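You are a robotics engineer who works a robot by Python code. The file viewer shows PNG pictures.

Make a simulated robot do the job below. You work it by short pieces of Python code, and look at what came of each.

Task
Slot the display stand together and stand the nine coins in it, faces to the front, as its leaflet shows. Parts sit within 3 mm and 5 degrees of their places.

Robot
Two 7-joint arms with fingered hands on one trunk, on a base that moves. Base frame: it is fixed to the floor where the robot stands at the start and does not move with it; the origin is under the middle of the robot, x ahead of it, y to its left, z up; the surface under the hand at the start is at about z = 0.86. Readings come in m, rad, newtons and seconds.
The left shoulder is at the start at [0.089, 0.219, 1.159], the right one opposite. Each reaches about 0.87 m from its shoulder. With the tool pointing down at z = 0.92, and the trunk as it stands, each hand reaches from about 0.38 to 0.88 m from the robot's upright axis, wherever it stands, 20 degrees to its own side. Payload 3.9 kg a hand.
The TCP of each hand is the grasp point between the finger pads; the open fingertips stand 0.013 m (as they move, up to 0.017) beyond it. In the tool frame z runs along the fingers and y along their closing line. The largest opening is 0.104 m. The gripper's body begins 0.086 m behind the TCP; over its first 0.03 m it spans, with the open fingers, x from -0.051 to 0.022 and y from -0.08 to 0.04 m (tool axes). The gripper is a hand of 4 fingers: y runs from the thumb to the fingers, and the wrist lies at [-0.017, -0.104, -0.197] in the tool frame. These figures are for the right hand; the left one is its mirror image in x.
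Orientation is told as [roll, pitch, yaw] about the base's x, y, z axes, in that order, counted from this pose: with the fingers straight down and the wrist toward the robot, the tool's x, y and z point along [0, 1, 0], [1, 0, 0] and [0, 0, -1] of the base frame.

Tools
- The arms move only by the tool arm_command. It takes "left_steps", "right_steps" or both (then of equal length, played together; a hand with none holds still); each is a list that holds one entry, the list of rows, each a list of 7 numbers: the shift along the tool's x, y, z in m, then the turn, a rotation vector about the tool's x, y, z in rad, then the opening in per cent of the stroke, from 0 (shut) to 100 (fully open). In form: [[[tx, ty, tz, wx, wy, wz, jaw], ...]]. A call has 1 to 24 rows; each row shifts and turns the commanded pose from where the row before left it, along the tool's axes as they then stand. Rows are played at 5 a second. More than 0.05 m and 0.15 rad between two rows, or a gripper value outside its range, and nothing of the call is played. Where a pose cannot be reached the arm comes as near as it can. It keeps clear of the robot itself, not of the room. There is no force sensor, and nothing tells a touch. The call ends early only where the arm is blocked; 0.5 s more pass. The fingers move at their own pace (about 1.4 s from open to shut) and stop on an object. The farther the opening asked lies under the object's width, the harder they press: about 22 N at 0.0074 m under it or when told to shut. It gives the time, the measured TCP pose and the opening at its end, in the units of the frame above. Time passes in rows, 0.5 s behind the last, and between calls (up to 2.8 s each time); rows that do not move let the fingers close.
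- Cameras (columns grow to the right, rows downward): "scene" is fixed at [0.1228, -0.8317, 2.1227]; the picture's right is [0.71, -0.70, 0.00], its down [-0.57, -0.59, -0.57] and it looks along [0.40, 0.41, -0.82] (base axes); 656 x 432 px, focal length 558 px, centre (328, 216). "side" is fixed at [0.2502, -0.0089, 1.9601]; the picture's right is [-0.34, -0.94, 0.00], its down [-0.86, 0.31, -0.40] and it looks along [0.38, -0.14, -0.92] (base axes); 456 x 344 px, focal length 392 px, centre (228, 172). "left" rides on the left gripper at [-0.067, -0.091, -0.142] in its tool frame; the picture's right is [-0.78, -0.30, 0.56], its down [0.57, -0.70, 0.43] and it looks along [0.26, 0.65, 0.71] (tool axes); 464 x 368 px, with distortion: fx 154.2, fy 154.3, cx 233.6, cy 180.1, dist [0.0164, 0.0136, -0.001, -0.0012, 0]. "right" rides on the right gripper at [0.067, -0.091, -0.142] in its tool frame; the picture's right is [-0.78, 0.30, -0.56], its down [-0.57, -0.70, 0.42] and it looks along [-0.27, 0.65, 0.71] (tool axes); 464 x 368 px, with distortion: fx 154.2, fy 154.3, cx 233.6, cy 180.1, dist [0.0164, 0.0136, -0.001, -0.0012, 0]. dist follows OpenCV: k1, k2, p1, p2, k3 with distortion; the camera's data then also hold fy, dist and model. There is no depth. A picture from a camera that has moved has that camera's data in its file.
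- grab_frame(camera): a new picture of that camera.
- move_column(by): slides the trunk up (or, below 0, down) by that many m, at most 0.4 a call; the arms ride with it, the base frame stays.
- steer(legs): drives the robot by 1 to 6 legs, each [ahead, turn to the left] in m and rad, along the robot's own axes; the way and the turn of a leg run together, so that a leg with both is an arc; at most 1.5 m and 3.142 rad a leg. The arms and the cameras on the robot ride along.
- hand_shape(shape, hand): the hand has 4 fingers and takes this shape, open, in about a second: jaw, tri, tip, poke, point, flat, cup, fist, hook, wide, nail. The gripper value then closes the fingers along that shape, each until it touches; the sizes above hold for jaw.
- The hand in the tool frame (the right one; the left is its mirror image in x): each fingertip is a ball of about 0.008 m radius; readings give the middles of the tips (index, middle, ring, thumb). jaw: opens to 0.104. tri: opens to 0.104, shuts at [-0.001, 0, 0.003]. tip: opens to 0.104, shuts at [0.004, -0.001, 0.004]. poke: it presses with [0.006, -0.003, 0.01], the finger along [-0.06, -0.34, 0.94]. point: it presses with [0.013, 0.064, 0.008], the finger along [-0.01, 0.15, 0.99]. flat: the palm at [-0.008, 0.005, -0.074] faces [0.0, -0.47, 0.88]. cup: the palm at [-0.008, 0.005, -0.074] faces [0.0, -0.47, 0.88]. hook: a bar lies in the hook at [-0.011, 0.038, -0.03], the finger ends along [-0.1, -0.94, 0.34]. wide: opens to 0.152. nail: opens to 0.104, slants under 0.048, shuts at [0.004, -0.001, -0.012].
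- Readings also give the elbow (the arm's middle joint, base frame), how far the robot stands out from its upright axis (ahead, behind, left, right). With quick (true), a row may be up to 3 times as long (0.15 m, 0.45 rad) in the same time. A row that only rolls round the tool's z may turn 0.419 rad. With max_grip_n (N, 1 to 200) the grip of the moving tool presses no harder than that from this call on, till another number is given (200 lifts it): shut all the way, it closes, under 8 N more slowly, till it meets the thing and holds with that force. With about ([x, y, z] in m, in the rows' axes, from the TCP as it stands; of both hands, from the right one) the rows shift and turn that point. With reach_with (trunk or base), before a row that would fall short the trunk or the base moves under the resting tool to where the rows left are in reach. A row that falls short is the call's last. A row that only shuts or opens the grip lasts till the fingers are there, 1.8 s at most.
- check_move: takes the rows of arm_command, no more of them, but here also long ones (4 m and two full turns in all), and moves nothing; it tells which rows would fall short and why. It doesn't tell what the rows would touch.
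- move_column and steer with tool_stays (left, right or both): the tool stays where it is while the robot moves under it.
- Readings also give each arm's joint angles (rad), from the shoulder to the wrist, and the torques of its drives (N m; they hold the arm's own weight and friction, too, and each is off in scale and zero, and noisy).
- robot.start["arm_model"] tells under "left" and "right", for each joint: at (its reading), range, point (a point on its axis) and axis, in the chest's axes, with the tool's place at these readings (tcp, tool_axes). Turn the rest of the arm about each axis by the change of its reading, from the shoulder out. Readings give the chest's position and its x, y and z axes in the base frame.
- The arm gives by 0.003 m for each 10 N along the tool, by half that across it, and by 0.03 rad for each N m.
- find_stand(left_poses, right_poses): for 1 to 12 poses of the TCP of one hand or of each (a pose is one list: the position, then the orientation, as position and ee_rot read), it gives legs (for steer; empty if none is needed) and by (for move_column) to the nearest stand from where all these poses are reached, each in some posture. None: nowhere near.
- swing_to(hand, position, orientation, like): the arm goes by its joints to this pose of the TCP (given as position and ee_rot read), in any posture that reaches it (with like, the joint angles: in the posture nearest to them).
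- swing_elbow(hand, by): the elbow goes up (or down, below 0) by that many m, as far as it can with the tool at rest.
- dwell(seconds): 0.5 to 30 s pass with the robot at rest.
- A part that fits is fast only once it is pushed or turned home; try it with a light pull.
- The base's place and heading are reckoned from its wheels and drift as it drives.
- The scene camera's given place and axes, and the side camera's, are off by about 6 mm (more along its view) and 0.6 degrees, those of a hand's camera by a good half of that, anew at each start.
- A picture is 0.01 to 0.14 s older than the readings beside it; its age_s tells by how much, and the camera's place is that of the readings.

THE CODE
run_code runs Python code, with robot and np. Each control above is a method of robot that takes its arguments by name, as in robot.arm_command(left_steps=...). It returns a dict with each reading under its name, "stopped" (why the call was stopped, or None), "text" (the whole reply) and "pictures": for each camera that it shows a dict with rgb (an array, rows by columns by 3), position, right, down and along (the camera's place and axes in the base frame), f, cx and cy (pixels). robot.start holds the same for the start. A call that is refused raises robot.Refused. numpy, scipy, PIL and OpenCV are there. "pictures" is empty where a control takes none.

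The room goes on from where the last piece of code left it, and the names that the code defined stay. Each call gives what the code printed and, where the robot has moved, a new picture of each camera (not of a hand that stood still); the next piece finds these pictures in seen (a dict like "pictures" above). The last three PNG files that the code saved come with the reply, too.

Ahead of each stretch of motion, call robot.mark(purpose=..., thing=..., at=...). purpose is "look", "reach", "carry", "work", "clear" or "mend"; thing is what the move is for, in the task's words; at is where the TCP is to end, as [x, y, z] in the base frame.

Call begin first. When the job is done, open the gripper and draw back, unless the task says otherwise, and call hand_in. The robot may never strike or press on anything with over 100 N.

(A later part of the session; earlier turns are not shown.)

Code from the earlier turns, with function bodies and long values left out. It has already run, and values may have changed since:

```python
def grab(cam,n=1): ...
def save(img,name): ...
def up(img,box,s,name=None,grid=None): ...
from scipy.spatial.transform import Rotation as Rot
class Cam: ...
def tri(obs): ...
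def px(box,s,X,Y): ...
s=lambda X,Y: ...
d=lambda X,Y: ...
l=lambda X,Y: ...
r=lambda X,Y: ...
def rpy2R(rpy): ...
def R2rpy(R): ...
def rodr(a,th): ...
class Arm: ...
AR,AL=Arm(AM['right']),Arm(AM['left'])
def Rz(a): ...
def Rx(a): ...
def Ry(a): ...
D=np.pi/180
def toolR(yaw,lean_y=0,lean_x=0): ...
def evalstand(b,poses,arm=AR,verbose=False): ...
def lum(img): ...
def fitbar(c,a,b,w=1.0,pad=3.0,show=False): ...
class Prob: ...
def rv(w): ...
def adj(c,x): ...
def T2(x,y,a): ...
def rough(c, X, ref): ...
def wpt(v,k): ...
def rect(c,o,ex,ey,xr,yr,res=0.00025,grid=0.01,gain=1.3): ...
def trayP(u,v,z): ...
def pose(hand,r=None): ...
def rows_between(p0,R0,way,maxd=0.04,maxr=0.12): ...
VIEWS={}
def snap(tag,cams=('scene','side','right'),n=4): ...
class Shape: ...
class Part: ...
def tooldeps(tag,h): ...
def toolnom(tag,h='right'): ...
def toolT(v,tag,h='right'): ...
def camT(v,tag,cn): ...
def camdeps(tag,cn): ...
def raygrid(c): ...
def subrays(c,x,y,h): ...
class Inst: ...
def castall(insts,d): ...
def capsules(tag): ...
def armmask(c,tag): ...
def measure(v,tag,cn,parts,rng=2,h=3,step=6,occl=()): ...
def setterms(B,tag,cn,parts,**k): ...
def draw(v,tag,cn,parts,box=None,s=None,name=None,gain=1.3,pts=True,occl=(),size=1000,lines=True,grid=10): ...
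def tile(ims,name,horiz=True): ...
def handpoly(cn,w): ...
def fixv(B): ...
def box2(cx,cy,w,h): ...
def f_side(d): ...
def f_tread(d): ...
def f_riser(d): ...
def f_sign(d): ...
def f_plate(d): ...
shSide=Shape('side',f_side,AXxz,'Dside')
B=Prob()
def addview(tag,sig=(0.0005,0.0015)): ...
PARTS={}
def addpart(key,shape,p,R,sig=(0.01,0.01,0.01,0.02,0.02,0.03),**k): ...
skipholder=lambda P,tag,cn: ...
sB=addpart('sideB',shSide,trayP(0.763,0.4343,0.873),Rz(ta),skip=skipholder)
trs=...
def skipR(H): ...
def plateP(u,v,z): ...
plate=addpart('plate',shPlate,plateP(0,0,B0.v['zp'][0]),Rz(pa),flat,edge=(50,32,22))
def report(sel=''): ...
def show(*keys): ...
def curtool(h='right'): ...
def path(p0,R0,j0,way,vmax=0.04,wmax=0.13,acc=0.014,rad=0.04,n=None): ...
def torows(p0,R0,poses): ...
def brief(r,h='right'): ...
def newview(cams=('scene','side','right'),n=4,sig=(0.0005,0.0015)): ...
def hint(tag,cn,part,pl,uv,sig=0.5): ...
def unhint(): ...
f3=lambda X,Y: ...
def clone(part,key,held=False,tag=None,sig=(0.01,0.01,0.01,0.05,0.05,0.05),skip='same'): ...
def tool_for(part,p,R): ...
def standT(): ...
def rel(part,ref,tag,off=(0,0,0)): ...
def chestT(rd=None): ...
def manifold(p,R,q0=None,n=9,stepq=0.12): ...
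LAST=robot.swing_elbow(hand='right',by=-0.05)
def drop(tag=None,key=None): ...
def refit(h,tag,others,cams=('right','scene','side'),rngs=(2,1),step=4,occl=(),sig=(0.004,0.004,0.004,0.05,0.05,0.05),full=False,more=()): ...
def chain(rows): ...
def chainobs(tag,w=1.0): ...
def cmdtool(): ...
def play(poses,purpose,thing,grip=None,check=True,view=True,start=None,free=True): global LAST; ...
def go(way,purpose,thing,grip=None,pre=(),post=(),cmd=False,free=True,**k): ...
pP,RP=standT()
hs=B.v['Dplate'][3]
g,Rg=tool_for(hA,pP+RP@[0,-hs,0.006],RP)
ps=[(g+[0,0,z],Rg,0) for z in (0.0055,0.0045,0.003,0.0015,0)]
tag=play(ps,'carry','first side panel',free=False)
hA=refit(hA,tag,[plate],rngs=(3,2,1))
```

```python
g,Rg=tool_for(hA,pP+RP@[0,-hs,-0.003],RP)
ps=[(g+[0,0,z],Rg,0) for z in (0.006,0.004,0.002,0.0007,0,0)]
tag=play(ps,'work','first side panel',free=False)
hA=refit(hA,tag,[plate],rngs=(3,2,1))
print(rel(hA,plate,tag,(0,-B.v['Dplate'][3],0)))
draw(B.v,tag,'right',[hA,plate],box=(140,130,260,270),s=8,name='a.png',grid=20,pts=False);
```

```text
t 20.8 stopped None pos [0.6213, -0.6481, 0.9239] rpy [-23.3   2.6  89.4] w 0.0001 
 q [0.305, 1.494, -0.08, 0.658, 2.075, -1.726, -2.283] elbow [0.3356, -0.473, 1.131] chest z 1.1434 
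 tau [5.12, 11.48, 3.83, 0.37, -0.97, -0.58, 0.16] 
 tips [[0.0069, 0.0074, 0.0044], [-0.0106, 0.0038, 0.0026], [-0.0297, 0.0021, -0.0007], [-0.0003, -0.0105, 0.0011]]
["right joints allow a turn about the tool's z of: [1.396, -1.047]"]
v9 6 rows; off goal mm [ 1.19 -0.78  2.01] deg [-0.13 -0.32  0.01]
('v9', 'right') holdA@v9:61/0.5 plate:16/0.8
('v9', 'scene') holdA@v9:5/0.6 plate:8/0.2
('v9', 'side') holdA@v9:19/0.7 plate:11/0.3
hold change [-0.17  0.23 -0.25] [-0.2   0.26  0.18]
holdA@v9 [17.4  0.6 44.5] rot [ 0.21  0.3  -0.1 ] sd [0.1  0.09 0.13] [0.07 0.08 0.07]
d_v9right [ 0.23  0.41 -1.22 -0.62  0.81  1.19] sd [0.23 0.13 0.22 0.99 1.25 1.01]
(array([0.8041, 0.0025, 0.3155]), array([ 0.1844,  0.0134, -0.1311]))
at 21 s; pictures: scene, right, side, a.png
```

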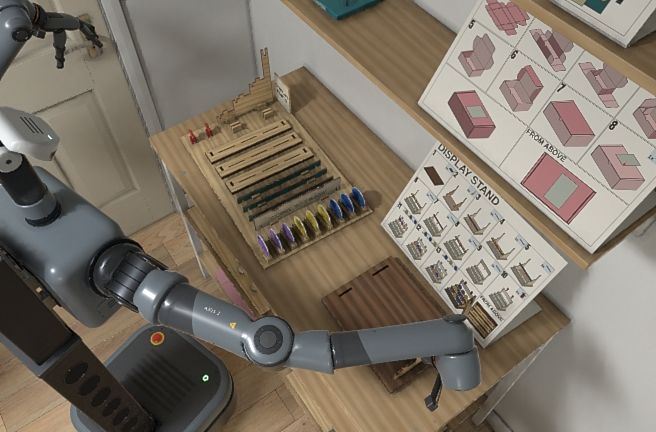

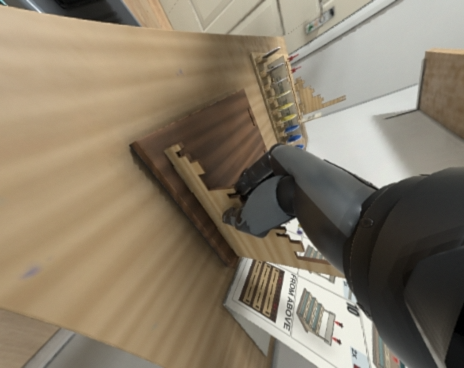

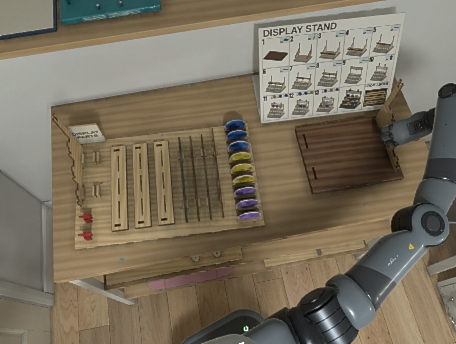

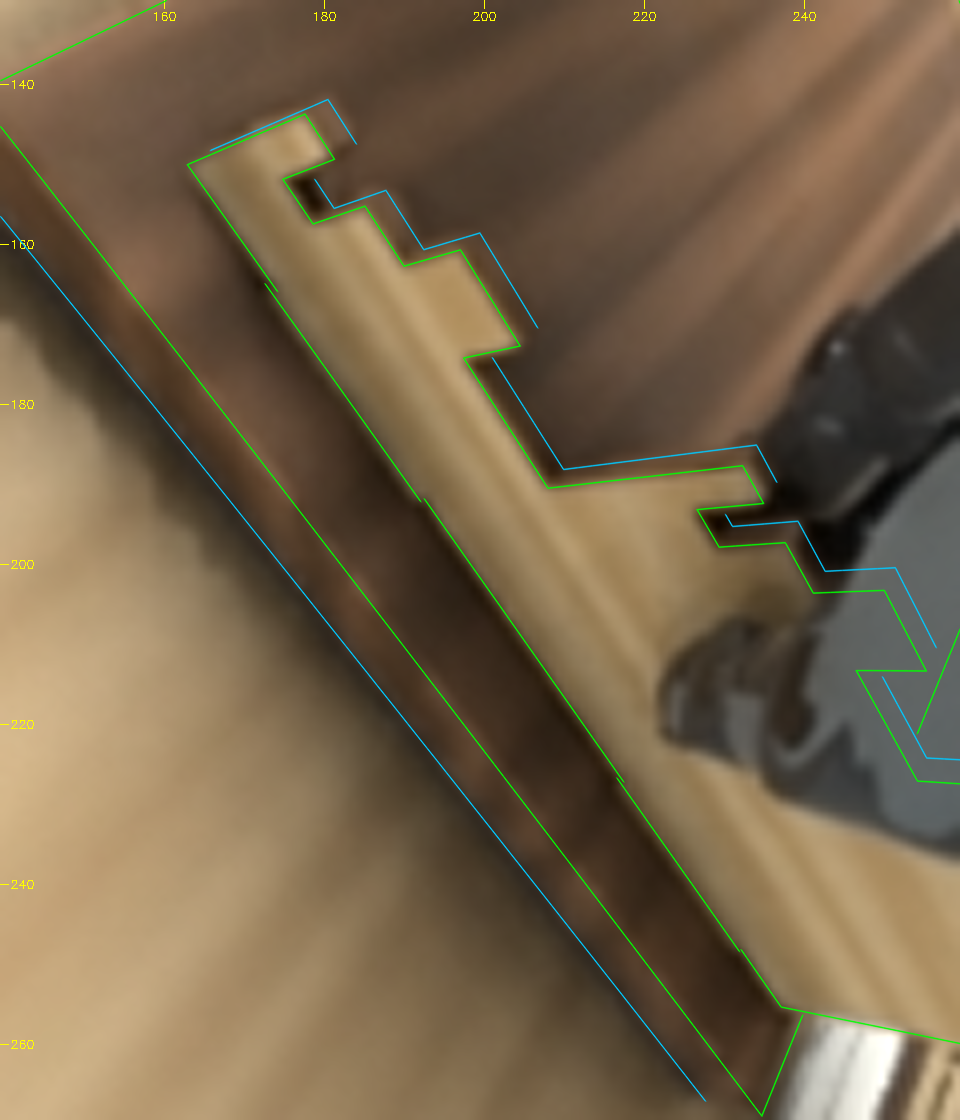

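```python
pc,Rc=cmdtool(); tp,tR=curtool(); print((pc-tp)*1000)
ps=[(tp+[0,0,z],tR,0) for z in (0.002,0.004,0.0055,0.0055)]
tag=play(ps,'work','first side panel',free=False)
hA=refit(hA,tag,[plate],rngs=(3,2,1))
print(rel(hA,plate,tag,(0,-B.v['Dplate'][3],0)))
```

```text
[-0.7467  0.3948 -2.5715]
t 22.0 stopped None pos [0.6217, -0.6471, 0.9251] rpy [-23.1   2.6  89.4] w 0.0001 
 q [0.295, 1.501, -0.075, 0.668, 2.08, -1.728, -2.272] elbow [0.3329, -0.4719, 1.1323] chest z 1.1436 
 tau [7.33, 13.81, 6.24, 1.49, -0.03, -0.31, 0.09] 
 tips [[0.0069, 0.0074, 0.0044], [-0.0115, 0.0041, 0.0036], [-0.0297, 0.0021, -0.0007], [-0.0003, -0.0105, 0.0011]]
["right joints allow a turn about the tool's z of: [1.396, -1.047]"]
v10 4 rows; off goal mm [-0.3   0.06 -2.5 ] deg [ 0.02  0.2  -0.06]
('v10', 'right') holdA@v10:60/0.6 plate:16/0.6
('v10', 'scene') holdA@v10:6/0.3 plate:8/0.2
('v10', 'side') holdA@v10:18/0.5 plate:11/0.3
hold change [-0.25 -0.08  0.51] [ 0.15 -0.68 -0.15]
holdA@v10 [17.1  0.6 45. ] rot [-0.08 -0.7   0.11] sd [0.1  0.09 0.14] [0.07 0.08 0.06]
d_v10right [ 0.39 -0.01  0.24  0.52 -0.7  -0.12] sd [0.21 0.12 0.23 0.96 1.23 1.  ]
(array([ 0.544 , -0.1155,  2.5776]), array([ 0.0619, -0.5329, -0.0803]))
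at 22 s; pictures: scene, side
```

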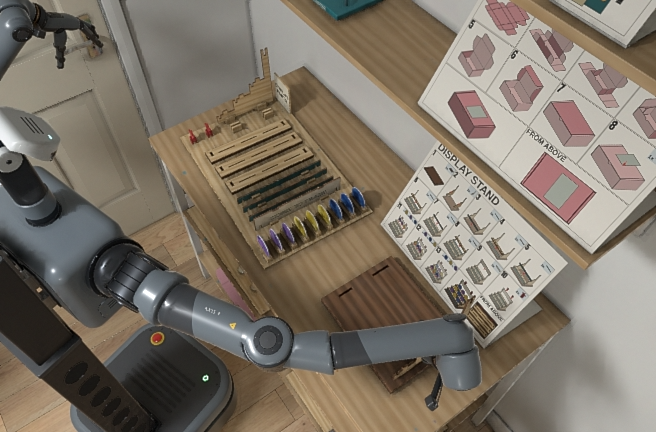

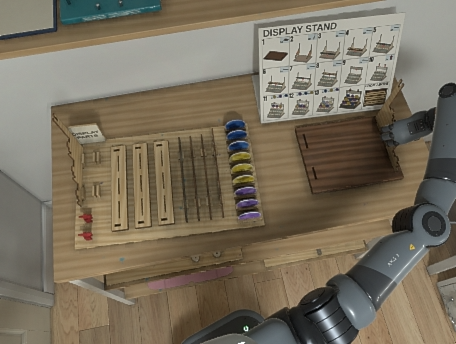

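```python
g,Rg=tool_for(hA,pP+RP@[0.0002,-hs,-0.007],RP)
ps=[(g+[0,0,z],Rg,0) for z in (0.007,0.005,0.003,0.0015,0,0)]
tag=play(ps,'work','first side panel',free=False)
hA=refit(hA,tag,[plate],rngs=(3,2,1))
print(rel(hA,plate,tag,(0,-B.v['Dplate'][3],0)))
def force(ref,r=None):
    r=r or LAST; q=np.array(r['right_joint angles']); pp,RR,ps,ax=AR.fk(q,True); ch,CA=chestT(r)
    J=np.cross(ax,pp-ps); dt=np.array(r['right_joint torques'])-np.array(ref['right_joint torques']); w=1/np.array([0.8,0.8,0.6,0.6,0.15,0.15,0.1])
    return CA@np.linalg.lstsq(J*w[:,None],dt*w,rcond=None)[0]
for t in ('v9','v10',tag): print(t,force(VIEWS[('v8','right')].read,VIEWS[(t,'right')].read))
```

```text
t 23.2 stopped None pos [0.622, -0.6466, 0.9232] rpy [-22.9   2.9  89.4] w 0.0001 
 q [0.323, 1.487, -0.086, 0.649, 2.056, -1.733, -2.279] elbow [0.3337, -0.4701, 1.1335] chest z 1.1432 
 tau [4.19, 9.73, 2.05, 0.49, -1.12, -0.68, 0.25] 
 tips [[0.0074, 0.0068, 0.004], [-0.0113, 0.0035, 0.0032], [-0.0297, 0.0021, -0.0007], [-0.0003, -0.0105, 0.0011]]
["right joints allow a turn about the tool's z of: [1.396, -0.873]"]
v11 6 rows; off goal mm [0.6  1.57 6.14] deg [-0.19 -0.2   0.04]
('v11', 'right') holdA@v11:62/0.6 plate:16/0.4
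('v11', 'scene') holdA@v11:5/0.5 plate:8/0.2
('v11', 'side') holdA@v11:17/0.6 plate:10/0.4
hold change [-0.   -0.82 -0.81] [ 0.79  0.48 -0.41]
holdA@v11 [17.1 -0.3 44.2] rot [-0.95  0.34  0.06] sd [0.1  0.09 0.13] [0.07 0.08 0.07]
d_v11right [ 0.31 -0.27 -0.26 -0.83  0.88  1.11] sd [0.25 0.15 0.24 1.01 1.25 1.01]
(array([0.1375, 0.4322, 0.0654]), array([-1.0435,  0.1703,  0.0555]))
v9 [-3.0666 -0.8252 -5.6449]
v10 [-0.8244  0.3921  0.1914]
v11 [-3.3582 -0.1268 -9.5856]
at 23 s; pictures: scene, side
```

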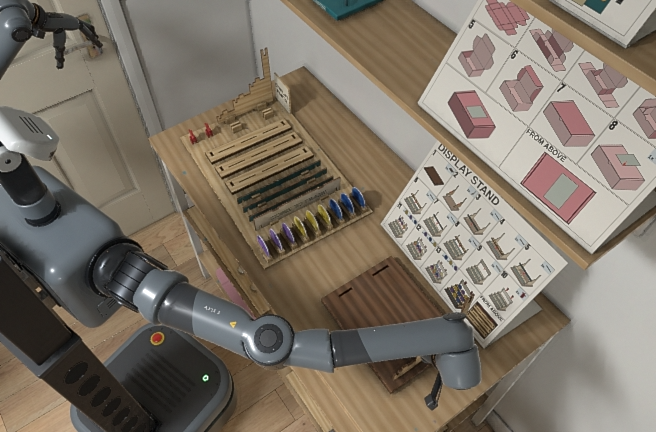

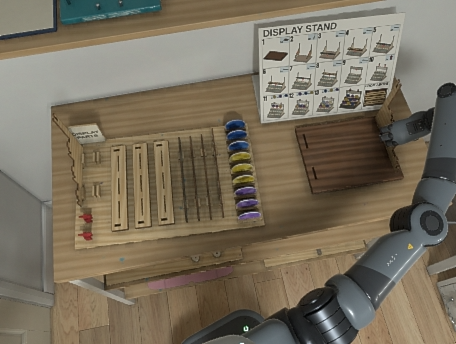

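```python
tp,tR=curtool()
ps=[(tp+[0,0,0.003],tR,0),(tp+[0,0,0.0055],tR,0),(tp+[0,0,0.0055],tR,25)]
tag=play(ps,'clear','first side panel')
pP,RP=standT()
sR=addpart('sideR',shSide,pP+RP@[0,-hs,0],RP,skip=lambda P,t,c:P[:,2]<0.002)
HP_MID=[[(464,163),(378,186),(335,158),(280,140),(245,158),(224,188),(218,225),(235,240),(260,248),(280,234),(298,225),(343,280),(358,320),(390,368),(464,368)]]
_hp=handpoly
def handpoly(cn,w):
    if cn=='right' and 0.01<w<0.035: return HP_MID
    if cn=='right' and 0.035<=w<0.07: return [[(464,163),(378,186),(335,158),(280,140),(245,155),(224,180),(213,225),(213,246),(235,250),(260,250),(280,234),(298,225),(343,280),(358,320),(390,368),(464,368)]]
    return _hp(cn,w)
sBb=clone(sB,'sideBb')
snap(tag,('left',)); addview(tag)
for rng in (3,2,1):
    for cn in ('right','scene','side'): setterms(B,tag,cn,[sR,plate,sBb],rng=rng,step=4)
    setterms(B,tag,'left',[sBb]+trs,rng=rng)
    B.solve(free=['sideR','sideBb','d_'+tag+'right','d_'+tag+'left'])
report(tag+'|'); print(rel(sR,plate,tag,(0,-hs,0))); show('sideB','sideBb')
```

```text
t 25.1 stopped None pos [0.6217, -0.6475, 0.922] rpy [-22.4   2.6  89.3] w 0.0254 
 q [0.326, 1.487, -0.087, 0.648, 2.053, -1.74, -2.274] elbow [0.3337, -0.4701, 1.1335] chest z 1.1433 
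 tau [7.28, 13.68, 6.43, 1.69, 0.07, -0.16, 0.08] 
 tips [[0.0083, 0.0202, 0.0047], [-0.011, 0.02, 0.0039], [-0.0309, 0.0211, 0.0009], [-0.0006, -0.022, 0.0032]]
["right joints allow a turn about the tool's z of: [1.396, -1.047]"]
v12 3 rows; off goal mm [-1.25 -1.42 -5.6 ] deg [ 0.22  0.34 -0.02]
('v12', 'right') sideR:46/0.5 plate:13/0.4 sideBb:23/0.9
('v12', 'scene') sideR:6/1.0 plate:8/0.2 sideBb:33/0.5
('v12', 'side') sideR:16/0.8 plate:10/0.3 sideBb:22/0.5
('v12', 'left') sideBb:11/0.7 tread1:33/1.1 tread2:38/1.9 tread3:22/0.7
(array([0.3216, 0.0186, 1.2728]), array([-0.2182, -0.2188,  0.0684]))
sideB [834.3 258.4 876.9] rot [-0.06 -0.05 -0.1 ] sd  
sideBb [834.9 258.9 876.4] rot [-1.67 -0.12  0.15] sd [0.26 0.21 0.22] [0.14 0.1  0.16]
at 25 s; pictures: scene, right, side
```

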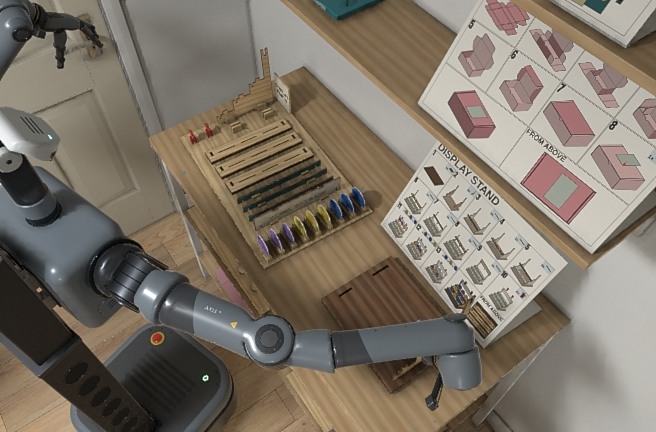

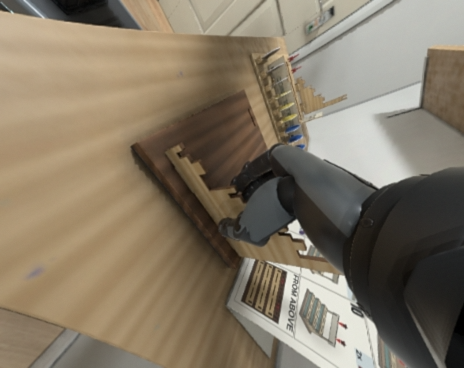

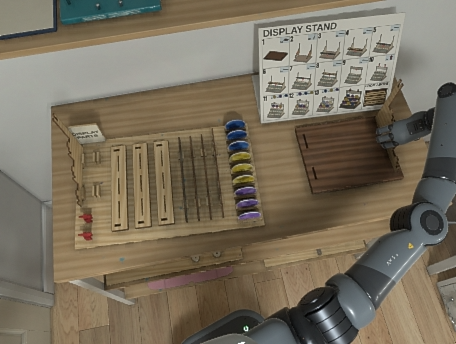

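```python
hold0=PARTS['holdA@v8']
pB,RB=sBb.local(B.v); gB,RgB=tool_for(hold0,pB,RB)
tp,tR=cmdtool(); print((tp-curtool()[0])*1000)
pre=gB+RB@[-0.012,0,0.075]
way=[(tp+RP@[-0.015,0,0.10],tR,25),(pre+[-0.01,-0.06,0.03],RgB,25),(pre,RgB,25)]
ps=path(tp,tR,25,way,vmax=0.0495,acc=0.018,rad=[0.03,0.04,0]); print(len(ps),R2rpy(RgB)/D); print(np.array([p for p,_,_ in ps])[[0,1,2,3,4,-3,-2,-1]])
if len(ps)<=24:
    tag=play(ps,'reach','second side panel',start=(tp,tR))
    for rng in (3,2,1):
        for cn in ('right','scene','side'): setterms(B,tag,cn,[sBb,plate,sR]+trs[:2],rng=rng,step=6)
        B.solve(free=['sideR','sideBb','d_'+tag+'right'])
    B.solve(); report(tag+'|'); print(rel(sR,plate,tag,(0,-hs,0))); show('sideBb','right','d_'+tag+'right')
```

```text
[ 0.6412  0.8057 -0.5758]
24 [-22.7805   4.3027  86.9685]
[[ 0.6194 -0.6456  0.9348]
 [ 0.615  -0.6449  0.9642]
 [ 0.6092 -0.6411  1.0082]
 [ 0.6149 -0.6083  1.023 ]
 [ 0.6262 -0.5615  1.0233]
 [ 0.8162  0.2298  1.0177]
 [ 0.8207  0.2561  1.0047]
 [ 0.8225  0.267   0.9993]]
t 31.6 stopped None pos [0.8216, 0.2666, 0.9988] rpy [-23.1   4.4  87.1] w 0.0259 
 q [1.581, 0.122, -1.049, 0.752, 1.33, -1.016, -0.597] elbow [0.5083, -0.0753, 1.1571] chest z 1.1412 
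 tau [19.6, 4.21, 6.79, 1.7, -1.01, 0.58, -0.01] 
 tips [[0.0083, 0.0202, 0.0047], [-0.011, 0.02, 0.0039], [-0.0309, 0.0211, 0.0009], [0.0001, -0.0213, 0.0038]]
["right joints allow a turn about the tool's z of: [1.745, 0.0]"]
v13 24 rows; off goal mm [-1.26  0.35  0.08] deg [-0.11 -0.14 -0.03]
('v13', 'right') sideBb:42/0.6 tread1:87/0.8 tread2:17/0.5
('v13', 'scene') sideBb:10/0.4 plate:12/0.3 sideR:14/1.5 tread1:18/0.7 tread2:21/0.9
('v13', 'side') sideBb:4/0.8 plate:10/0.3 sideR:17/0.9 tread1:13/0.6 tread2:13/0.8
(array([0.5059, 0.0338, 1.0981]), array([-0.2473, -0.1742,  0.016 ]))
sideBb [834.8 258.9 876.5] rot [-1.74 -0.16  0.14] sd [0.54 0.5  1.07] [0.09 0.09 0.08]
right [-2.41 -0.46 -3.74 -4.33 -3.94 -4.39] sd [0.71 0.43 0.92 0.63 0.63 0.59]
d_v13right [-0.07 -0.24  0.07  1.4   0.67 -0.78] sd [0.31 0.3  0.27 0.8  0.95 0.62]
at 32 s; pictures: scene, right, side
```

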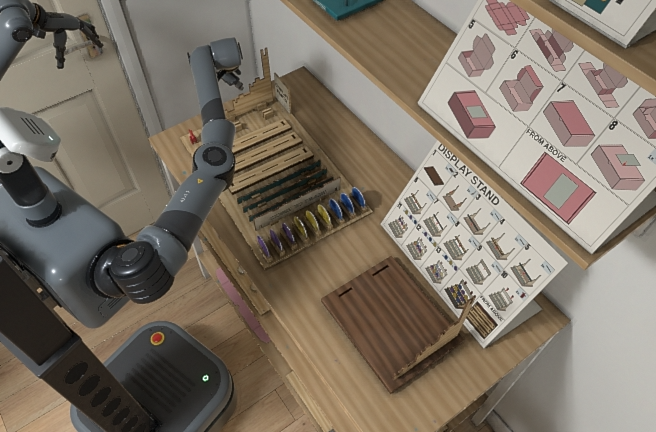

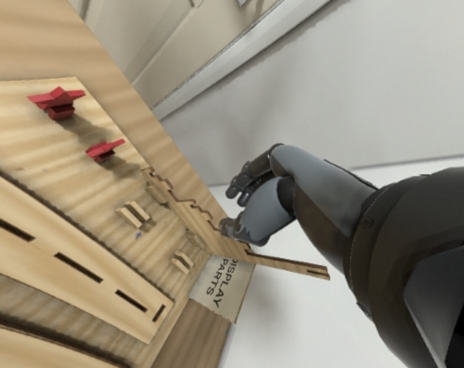

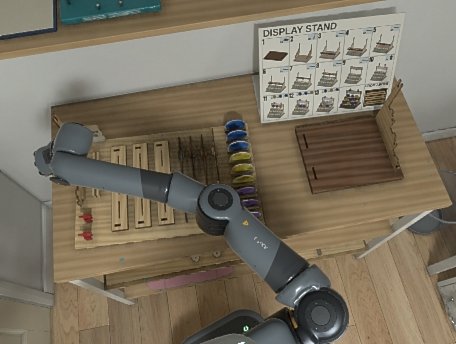

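```python
tile([draw(B.v,'v13','scene',[sR,plate],box=(385,285,480,392),s=8),draw(B.v,'v13','side',[sR,plate],box=(365,72,415,182),s=8)],'a.png')
draw(B.v,'v12','right',[sR,plate],box=(140,120,345,290),s=7,name='b.png',grid=20);
t_=clone(sR,'tmp1')
for rng in (2,1):
    for cn in ('scene','side'): setterms(B,'v13',cn,[t_],rng=rng,step=4,occl=[plate])
    B.solve(free=['tmp1'])
print(rel(t_,plate,'v13',(0,-hs,0))); show('tmp1','Dside'); drop(key='tmp1')
```

```text
(array([0.7556, 0.0549, 0.4573]), array([-0.2209,  0.0249, -0.2982]))
tmp1 [ 623.6 -647.6  875.7] rot [ 0.03  0.2  -0.31] sd [0.34 0.2  0.3 ] [0.12 0.16 0.13]
Dside [-94.87  98.28  60.01  35.22  26.86   9.65   6.87  11.16  29.61  14.76  11.09  77.57 199.53  87.78  22.12   4.36  38.69  48.53  54.95  11.81] sd
at 32 s; pictures: a.png, b.png
```

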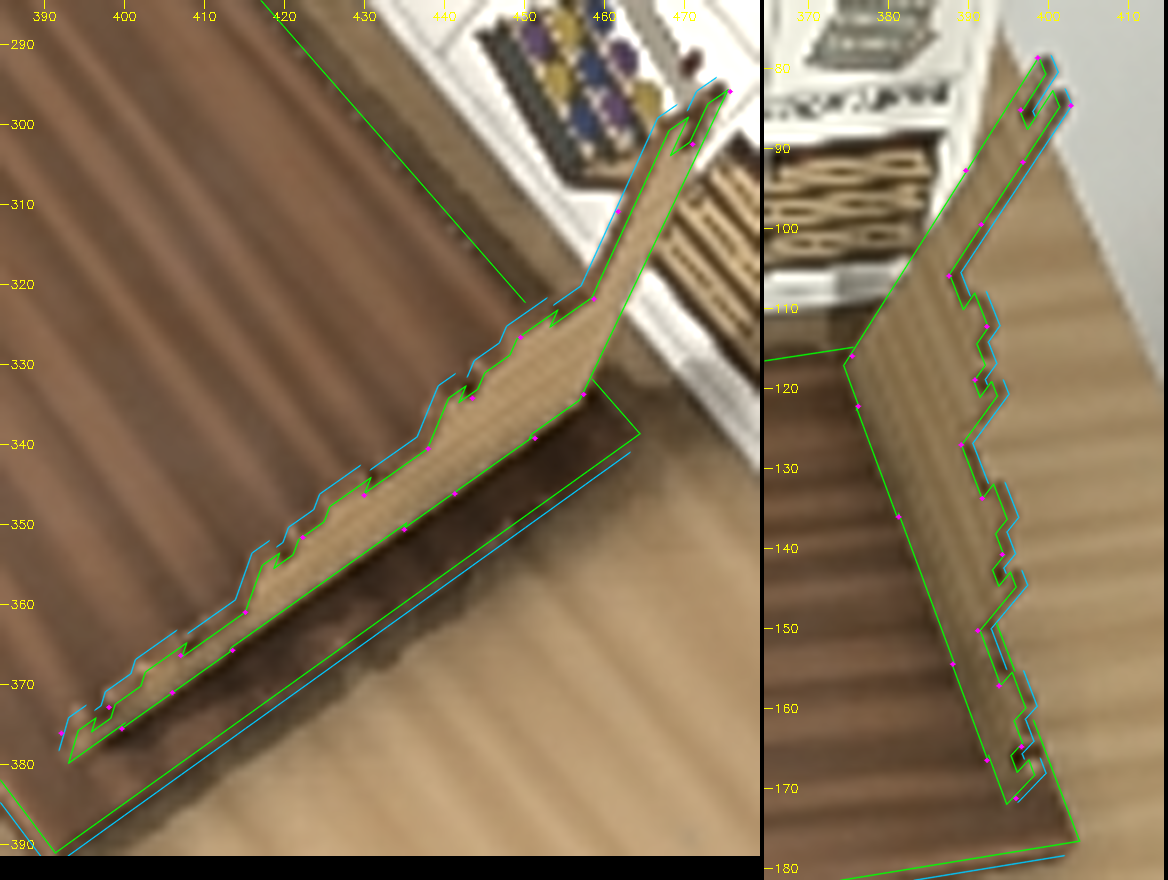

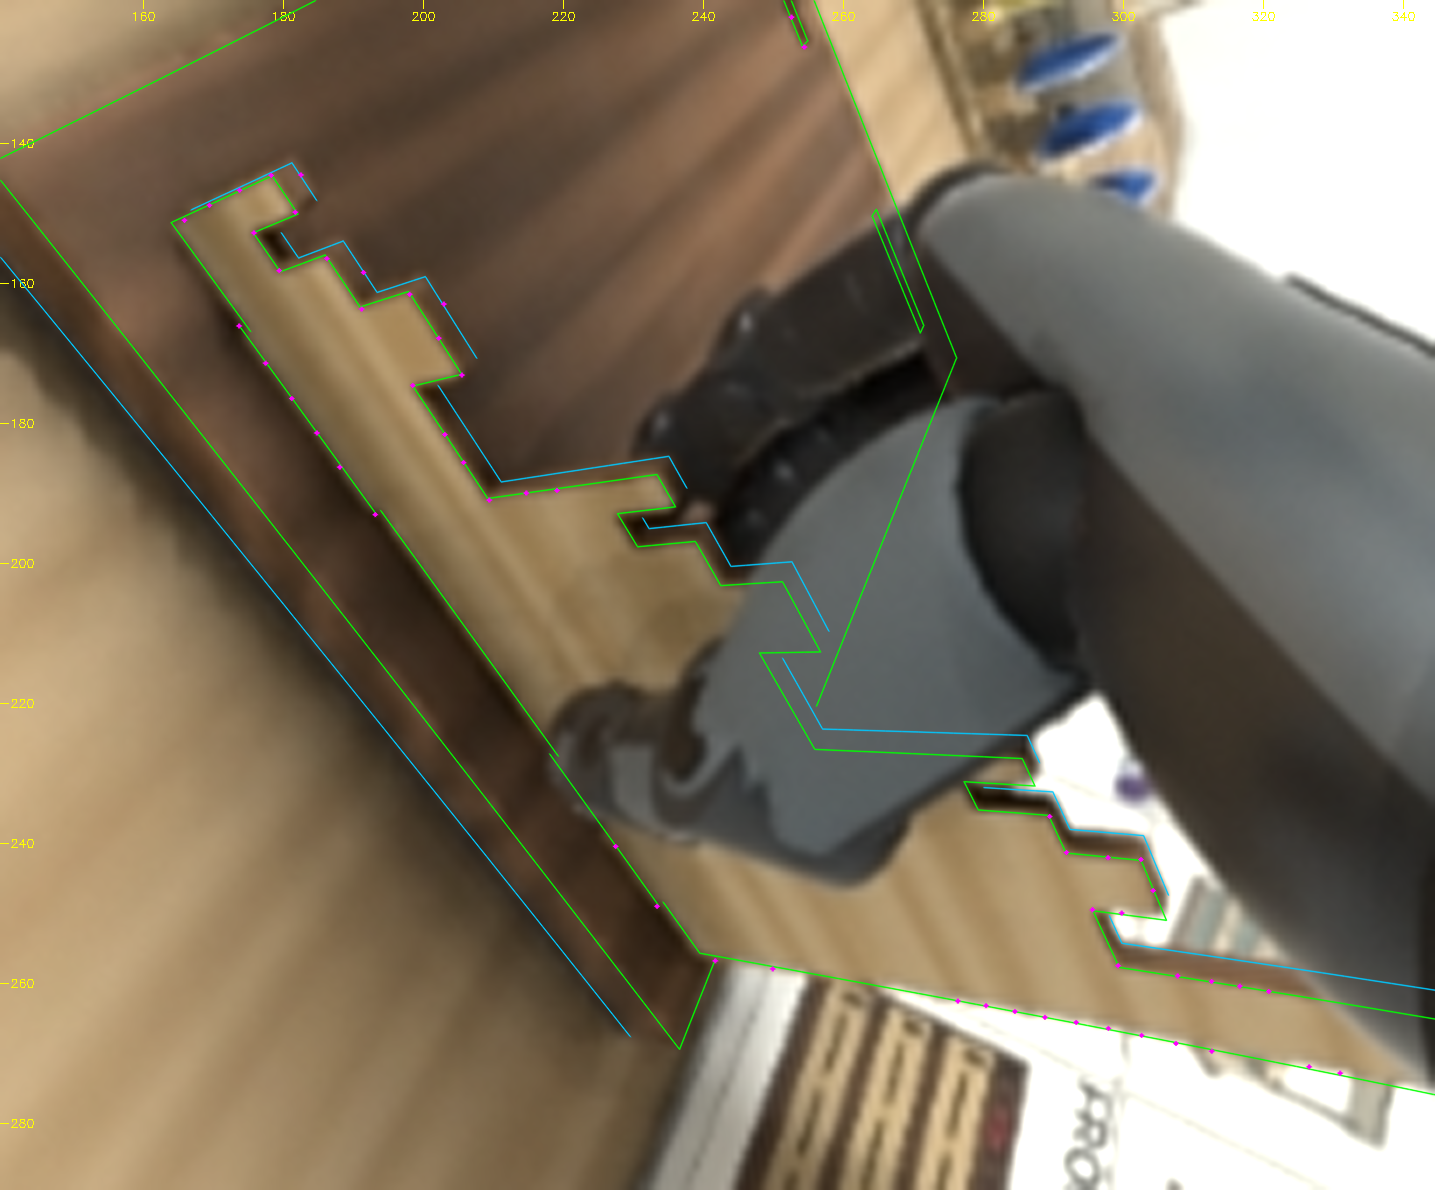

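```python
plate.skip=lambda P,tag,cn:(P[:,2]<-0.002)|(np.abs(P[:,1])>0.132)|(np.abs(P[:,0])>0.095)|(P[:,1]<0)
for t in ('v7','v8','v9','v10','v11','v12','v13'): drop(t,'plate')
for t in ('v7','v8','v9','v10','v11','v12'): setterms(B,t,'right',[plate],rng=2,step=4)
B.solve(); print(rel(sR,plate,tag,(0,-hs,0))); show('sideBb','plate','right')
pB,RB=sBb.local(B.v); gB,RgB=tool_for(hold0,pB,RB)
tag=go([(gB+RB@[-0.003,0,0.03],RgB,20),(gB,RgB,18)],'reach','second side panel',post=[(gB,RgB,0)],vmax=0.03,acc=0.01,free=False)
hB=clone(sBb,'holdB',held=True,tag=tag,skip=skipholder)
hB=refit(hB,tag,trs[:2],rngs=(3,2,1),step=6)
p,R=hB.local(B.v); p0,R0=hold0.local(B.v); print((p-p0)*1000,Rot.from_matrix(R@R0.T).as_rotvec()/D)
```

```text
(array([ 0.57  , -0.3307,  0.8039]), array([-0.2845, -0.1392,  0.0227]))
sideBb [834.8 258.9 876.5] rot [-1.75 -0.15  0.13] sd [0.54 0.5  1.07] [0.09 0.09 0.08]
plate [ 643.5 -529.2  875.2] rot [ 0.02  0.01 -0.03] sd [0.47 0.45 1.05] [0.02 0.03 0.04]
right [-2.33 -0.53 -3.69 -4.76 -4.3  -4.15] sd [0.71 0.43 0.92 0.65 0.65 0.63]
t 34.7 stopped None pos [0.8346, 0.2592, 0.923] rpy [-23.1   4.5  86.8] w 0.0021 
 q [1.508, 0.014, -1.059, 0.562, 1.328, -0.899, -0.724] elbow [0.4984, -0.0513, 1.1247] chest z 1.1412 
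 tau [19.73, 3.45, 5.69, 4.08, -0.84, 1.02, 0.04] 
 tips [[0.007, 0.0076, 0.0037], [-0.0111, 0.0054, 0.0025], [-0.0304, 0.0037, 0.0008], [-0.0003, -0.0095, 0.0019]]
["right joints allow a turn about the tool's z of: [1.571, 0.0]"]
v14 7 rows; off goal mm [ 1.13 -0.65 -1.04] deg [-0.11 -0.18 -0.26]
('v14', 'right') holdB@v14:31/0.8 tread1:101/0.9
('v14', 'scene') holdB@v14:9/0.5 tread1:18/0.8 tread2:24/0.9
('v14', 'side') holdB@v14:7/0.9 tread1:11/0.6 tread2:13/0.7
hold change [ 0.34 -0.18 -0.74] [ 0.28  0.32 -0.12]
holdB@v14 [18.8  0.9 42.5] rot [-0.35  0.27 -0.01] sd [0.13 0.24 0.15] [0.18 0.11 0.11]
d_v14right [ 0.27 -0.31  0.24  0.52  3.38 -2.18] sd [0.06 0.06 0.15 1.01 0.66 0.46]
[ 1.1241  0.4033 -2.2523] [ 0.0825  0.4863 -0.3347]
at 35 s; pictures: scene, right, side
```

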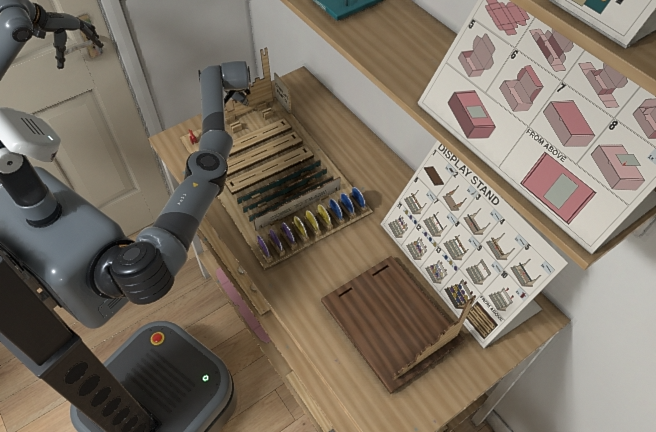

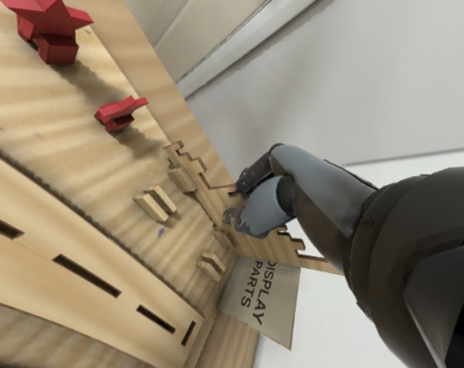

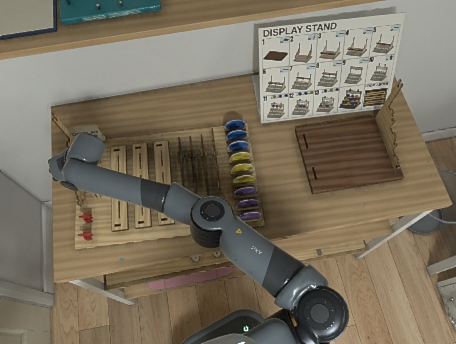

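```python
hB.skip=None
pP,RP=standT(); hs=B.v['Dplate'][3]
g,Rg=tool_for(hB,pP+RP@[0,hs,0.020],RP)
tp,tR=cmdtool()
way=[(tp+[0,0,0.06],tR,0),(tp+[-0.025,-0.05,0.105],tR,0),(g+[0,0.035,0.08],Rg,0),(g,Rg,0)]
ps=path(tp,tR,0,way,vmax=0.048,acc=0.012,rad=[0.025,0.05,0.04,0]); print(len(ps))
tag=play(ps,'carry','second side panel',start=(tp,tR))
hB=refit(hB,tag,[plate,sR],rngs=(4,3,2,1),full=True)
print(rel(hB,plate,tag,(0,hs,0)))
draw(B.v,tag,'right',[hB,plate,sR],box=(0,60,400,368),s=4,name='a.png',grid=20);
```

```text
21
t 39.8 stopped None pos [0.6663, -0.411, 0.9412] rpy [-23.5   2.3  89.2] w 0.0016 
 q [0.438, 2.049, -0.749, 1.717, 2.738, -0.946, -1.97] elbow [0.2824, -0.4599, 1.2643] chest z 1.1405 
 tau [8.07, 10.19, 9.34, -4.36, 0.15, 0.06, 0.01] 
 tips [[0.007, 0.0076, 0.0037], [-0.011, 0.0042, 0.0017], [-0.0298, 0.0018, -0.0001], [-0.0003, -0.0095, 0.0019]]
["right joints allow a turn about the tool's z of: [1.571, -2.094]"]
v15 21 rows; off goal mm [ 0.73  0.25 -1.25] deg [0.04 0.06 0.17]
('v15', 'right') holdB@v15:77/0.7 plate:12/0.3
('v15', 'scene') holdB@v15:7/0.3 sideR:27/0.6
('v15', 'side') holdB@v15:18/0.5 plate:3/0.6 sideR:7/0.4
hold change [-0.34 -1.27  0.25] [ 1.25  0.15 -0.09]
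holdB@v15 [18.5 -0.3 42.9] rot [-1.18 -0.05 -0.4 ] sd [0.4  0.45 0.98] [0.06 0.08 0.06]
d_v15right [-0.21  0.19 -0.62 -1.01 -0.69  0.68] sd [0.21 0.19 0.28 1.22 1.18 0.98]
(array([ 1.1595, -0.4952, 19.4114]), array([-1.075 , -0.0128, -0.2424]))
at 40 s; pictures: scene, right, side, a.png
```

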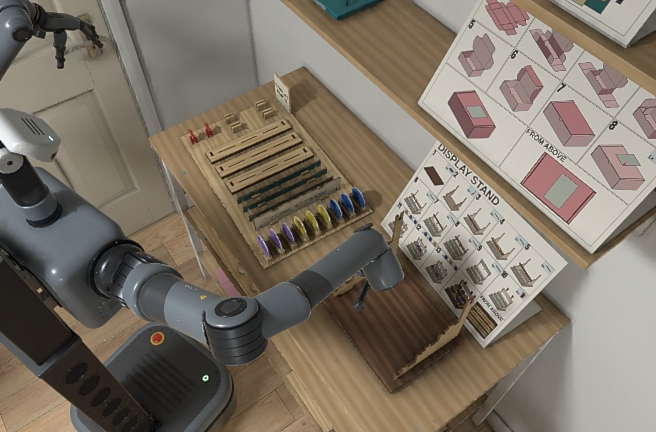

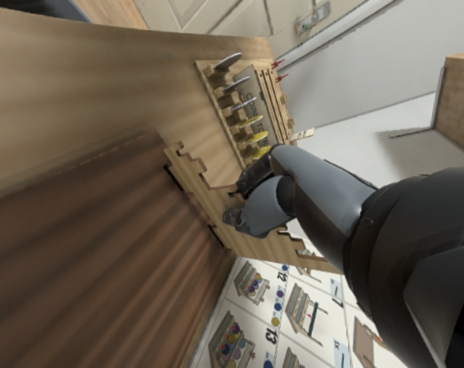

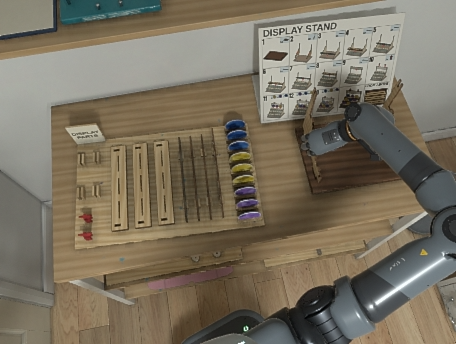

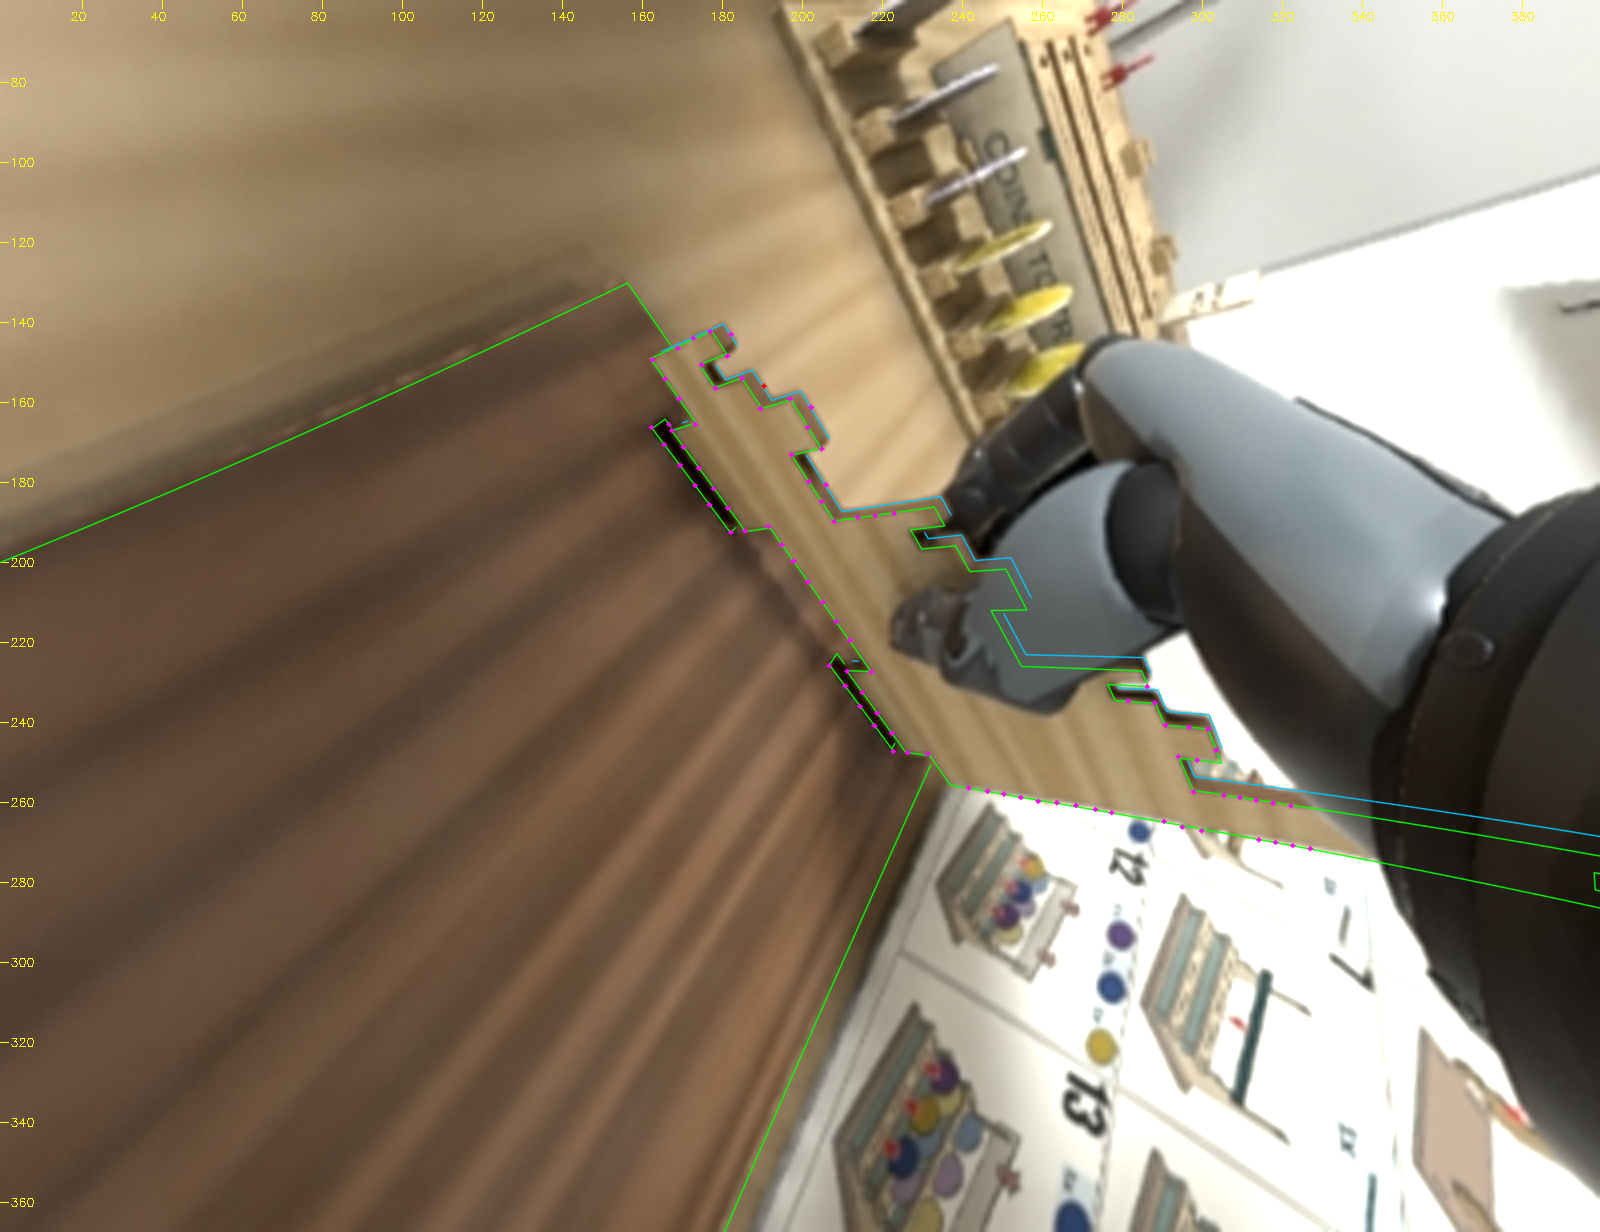

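```python
pP,RP=standT(); hs=B.v['Dplate'][3]
g,Rg=tool_for(hB,pP+RP@[0.0002,hs,0.006],RP)
ps=[(g+[0,0,z],Rg,0) for z in (0.011,0.008,0.006,0.0045,0.003,0.0015,0)]
ref=LAST
tag=play(ps,'carry','second side panel',free=False)
plate.skip=lambda P,tag,cn:(P[:,2]<-0.002)|(np.abs(P[:,1])>0.132)|(np.abs(P[:,0])>0.095)|(P[:,1]<0)|(int(tag[1:])>15)
hB=refit(hB,tag,[sR],rngs=(3,2,1),occl=[plate])
print(rel(hB,plate,tag,(0,hs,0)),force(ref))
draw(B.v,tag,'right',[hB,plate],box=(140,120,260,270),s=8,name='a.png',grid=20,pts=False);
```

```text
t 41.6 stopped None pos [0.665, -0.4124, 0.9261] rpy [-23.9   1.1  89.3] w 0.0021 
 q [0.433, 2.03, -0.771, 1.705, 2.763, -0.932, -2.014] elbow [0.2839, -0.4622, 1.2579] chest z 1.1405 
 tau [7.53, 10.09, 10.02, -4.56, 0.0, -0.03, 0.14] 
 tips [[0.007, 0.0076, 0.0037], [-0.011, 0.0042, 0.0017], [-0.0298, 0.0018, -0.0001], [-0.0003, -0.0095, 0.0019]]
["right joints allow a turn about the tool's z of: [1.396, -2.094]"]
v16 7 rows; off goal mm [ 0.07  0.09 -1.63] deg [-0.06 -0.08 -0.21]
('v16', 'right') holdB@v16:65/0.7
('v16', 'scene') holdB@v16:10/0.6 sideR:26/0.7
('v16', 'side') holdB@v16:18/1.0 sideR:8/0.5
hold change [-0.05  0.28  0.01] [-0.28  0.    0.08]
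holdB@v16 [18.4 -0.  42.9] rot [0.29 0.05 0.04] sd [0.1  0.1  0.15] [0.07 0.09 0.06]
d_v16right [ 0.08 -0.73 -1.   -0.05 -0.48 -0.42] sd [0.26 0.21 0.39 1.37 1.39 1.33]
(array([-0.0062, -0.4304,  5.2733]), array([ 0.2374, -0.0666, -0.1506])) [-0.7575 -0.5158  0.701 ]
at 42 s; pictures: scene, right, side, a.png
```

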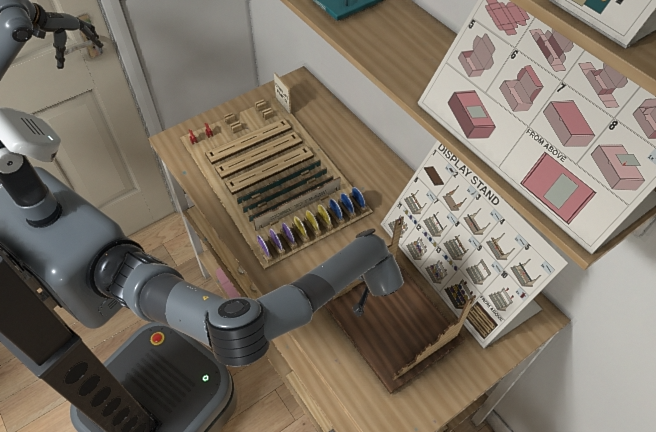

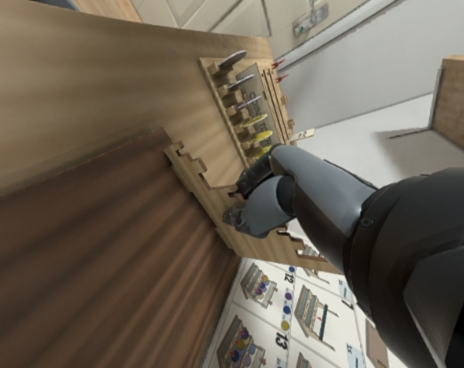

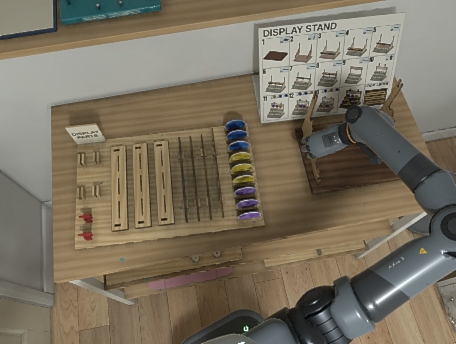

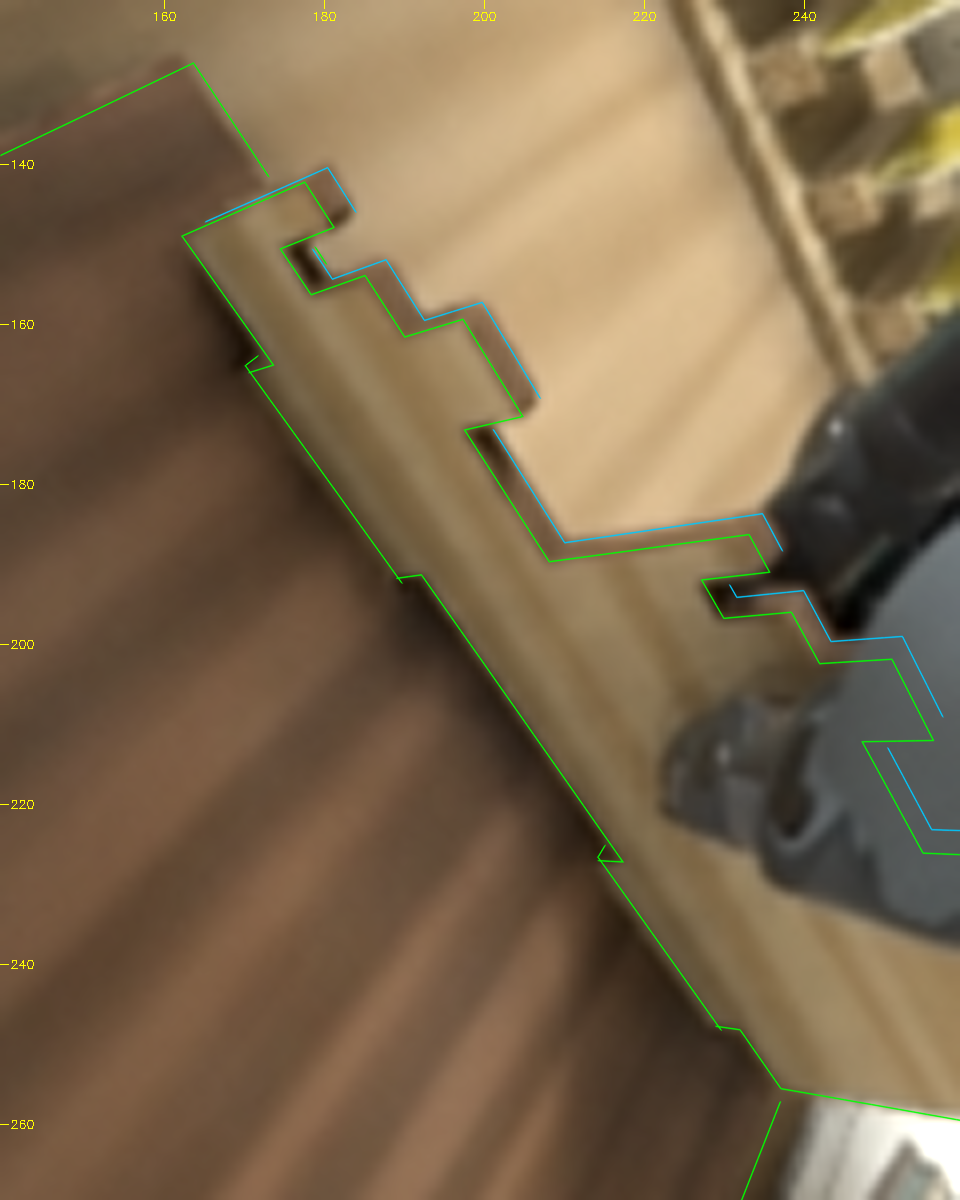

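```python
g,Rg=tool_for(hB,pP+RP@[0.0002,hs-0.0002,0],RP)
ps=[(g+[0,0,z],Rg,0) for z in (0.003,0.0,-0.0025,-0.005,-0.005,-0.0025,-0.001)]+[(g+[0,0,-0.001],Rg,25)]
tag=play(ps,'work','second side panel')
sL=addpart('sideL',shSide,pP+RP@[0,hs,0],RP,skip=lambda P,t,c:P[:,2]<0.002)
for rng in (3,2,1):
    for cn in ('right','scene','side'): setterms(B,tag,cn,[sL,sR],rng=rng,step=4,occl=[plate])
    B.solve(free=['sideL','d_'+tag+'right'])
report(tag+'|'); print(rel(sL,plate,tag,(0,hs,0)))
show('riser1','riser2','riser3','sign','Driser','Dsign','Dtread','tread1','tread2','tread3')
```

```text
t 44.5 stopped None pos [0.6651, -0.4106, 0.9212] rpy [-23.5   1.5  89.3] w 0.0272 
 q [0.428, 2.016, -0.77, 1.709, 2.742, -0.923, -2.002] elbow [0.286, -0.4646, 1.2552] chest z 1.1405 
 tau [7.66, 9.79, 9.39, -4.28, 0.06, 0.0, 0.03] 
 tips [[0.0084, 0.0204, 0.0035], [-0.0109, 0.0207, 0.0034], [-0.0309, 0.0213, 0.0003], [0.0004, -0.0215, 0.0023]]
["right joints allow a turn about the tool's z of: [0.175, -2.094]"]
v17 8 rows; off goal mm [0.59 0.37 0.7 ] deg [-0.07  0.17 -0.23]
('v17', 'right') sideL:49/0.8
('v17', 'scene') sideL:11/0.1 sideR:26/0.6
('v17', 'side') sideL:13/0.7 sideR:7/0.5
(array([ 0.2395, -0.3646,  0.3383]), array([-0.1796,  0.0977,  0.0684]))
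riser1 [726.3 -25.5 889.2] rot [ 0.01 -2.93  0.18] sd  
riser2 [719.  -59.8 889.8] rot [ 0.34 -3.12  0.2 ] sd  
riser3 [711.5 -93.7 889.6] rot [-0.09 -2.5   0.15] sd  
sign [ 705.  -127.7  918.8] rot [-0.38  0.51 -0.03] sd  
Driser [134.44  24.95 120.1    5.74  12.     5.46] sd 
Dsign [135.06  55.61 120.86   5.27  18.75   3.37  71.16  17.62   4.6 ] sd 
Dtread [134.29 -27.12  17.01 120.31  18.11   6.56  -5.1   52.94   4.15  74.22  13.17] sd 
tread1 [767.6 165.5 877.1] rot [-0.02 -0.01  0.07] sd  
tread2 [753.6 100.8 877.5] rot [ 0.04 -0.03  0.19] sd  
tread3 [739.7  36.1 877.6] rot [-0.   -0.02  0.07] sd
at 44 s; pictures: scene, right, side
```

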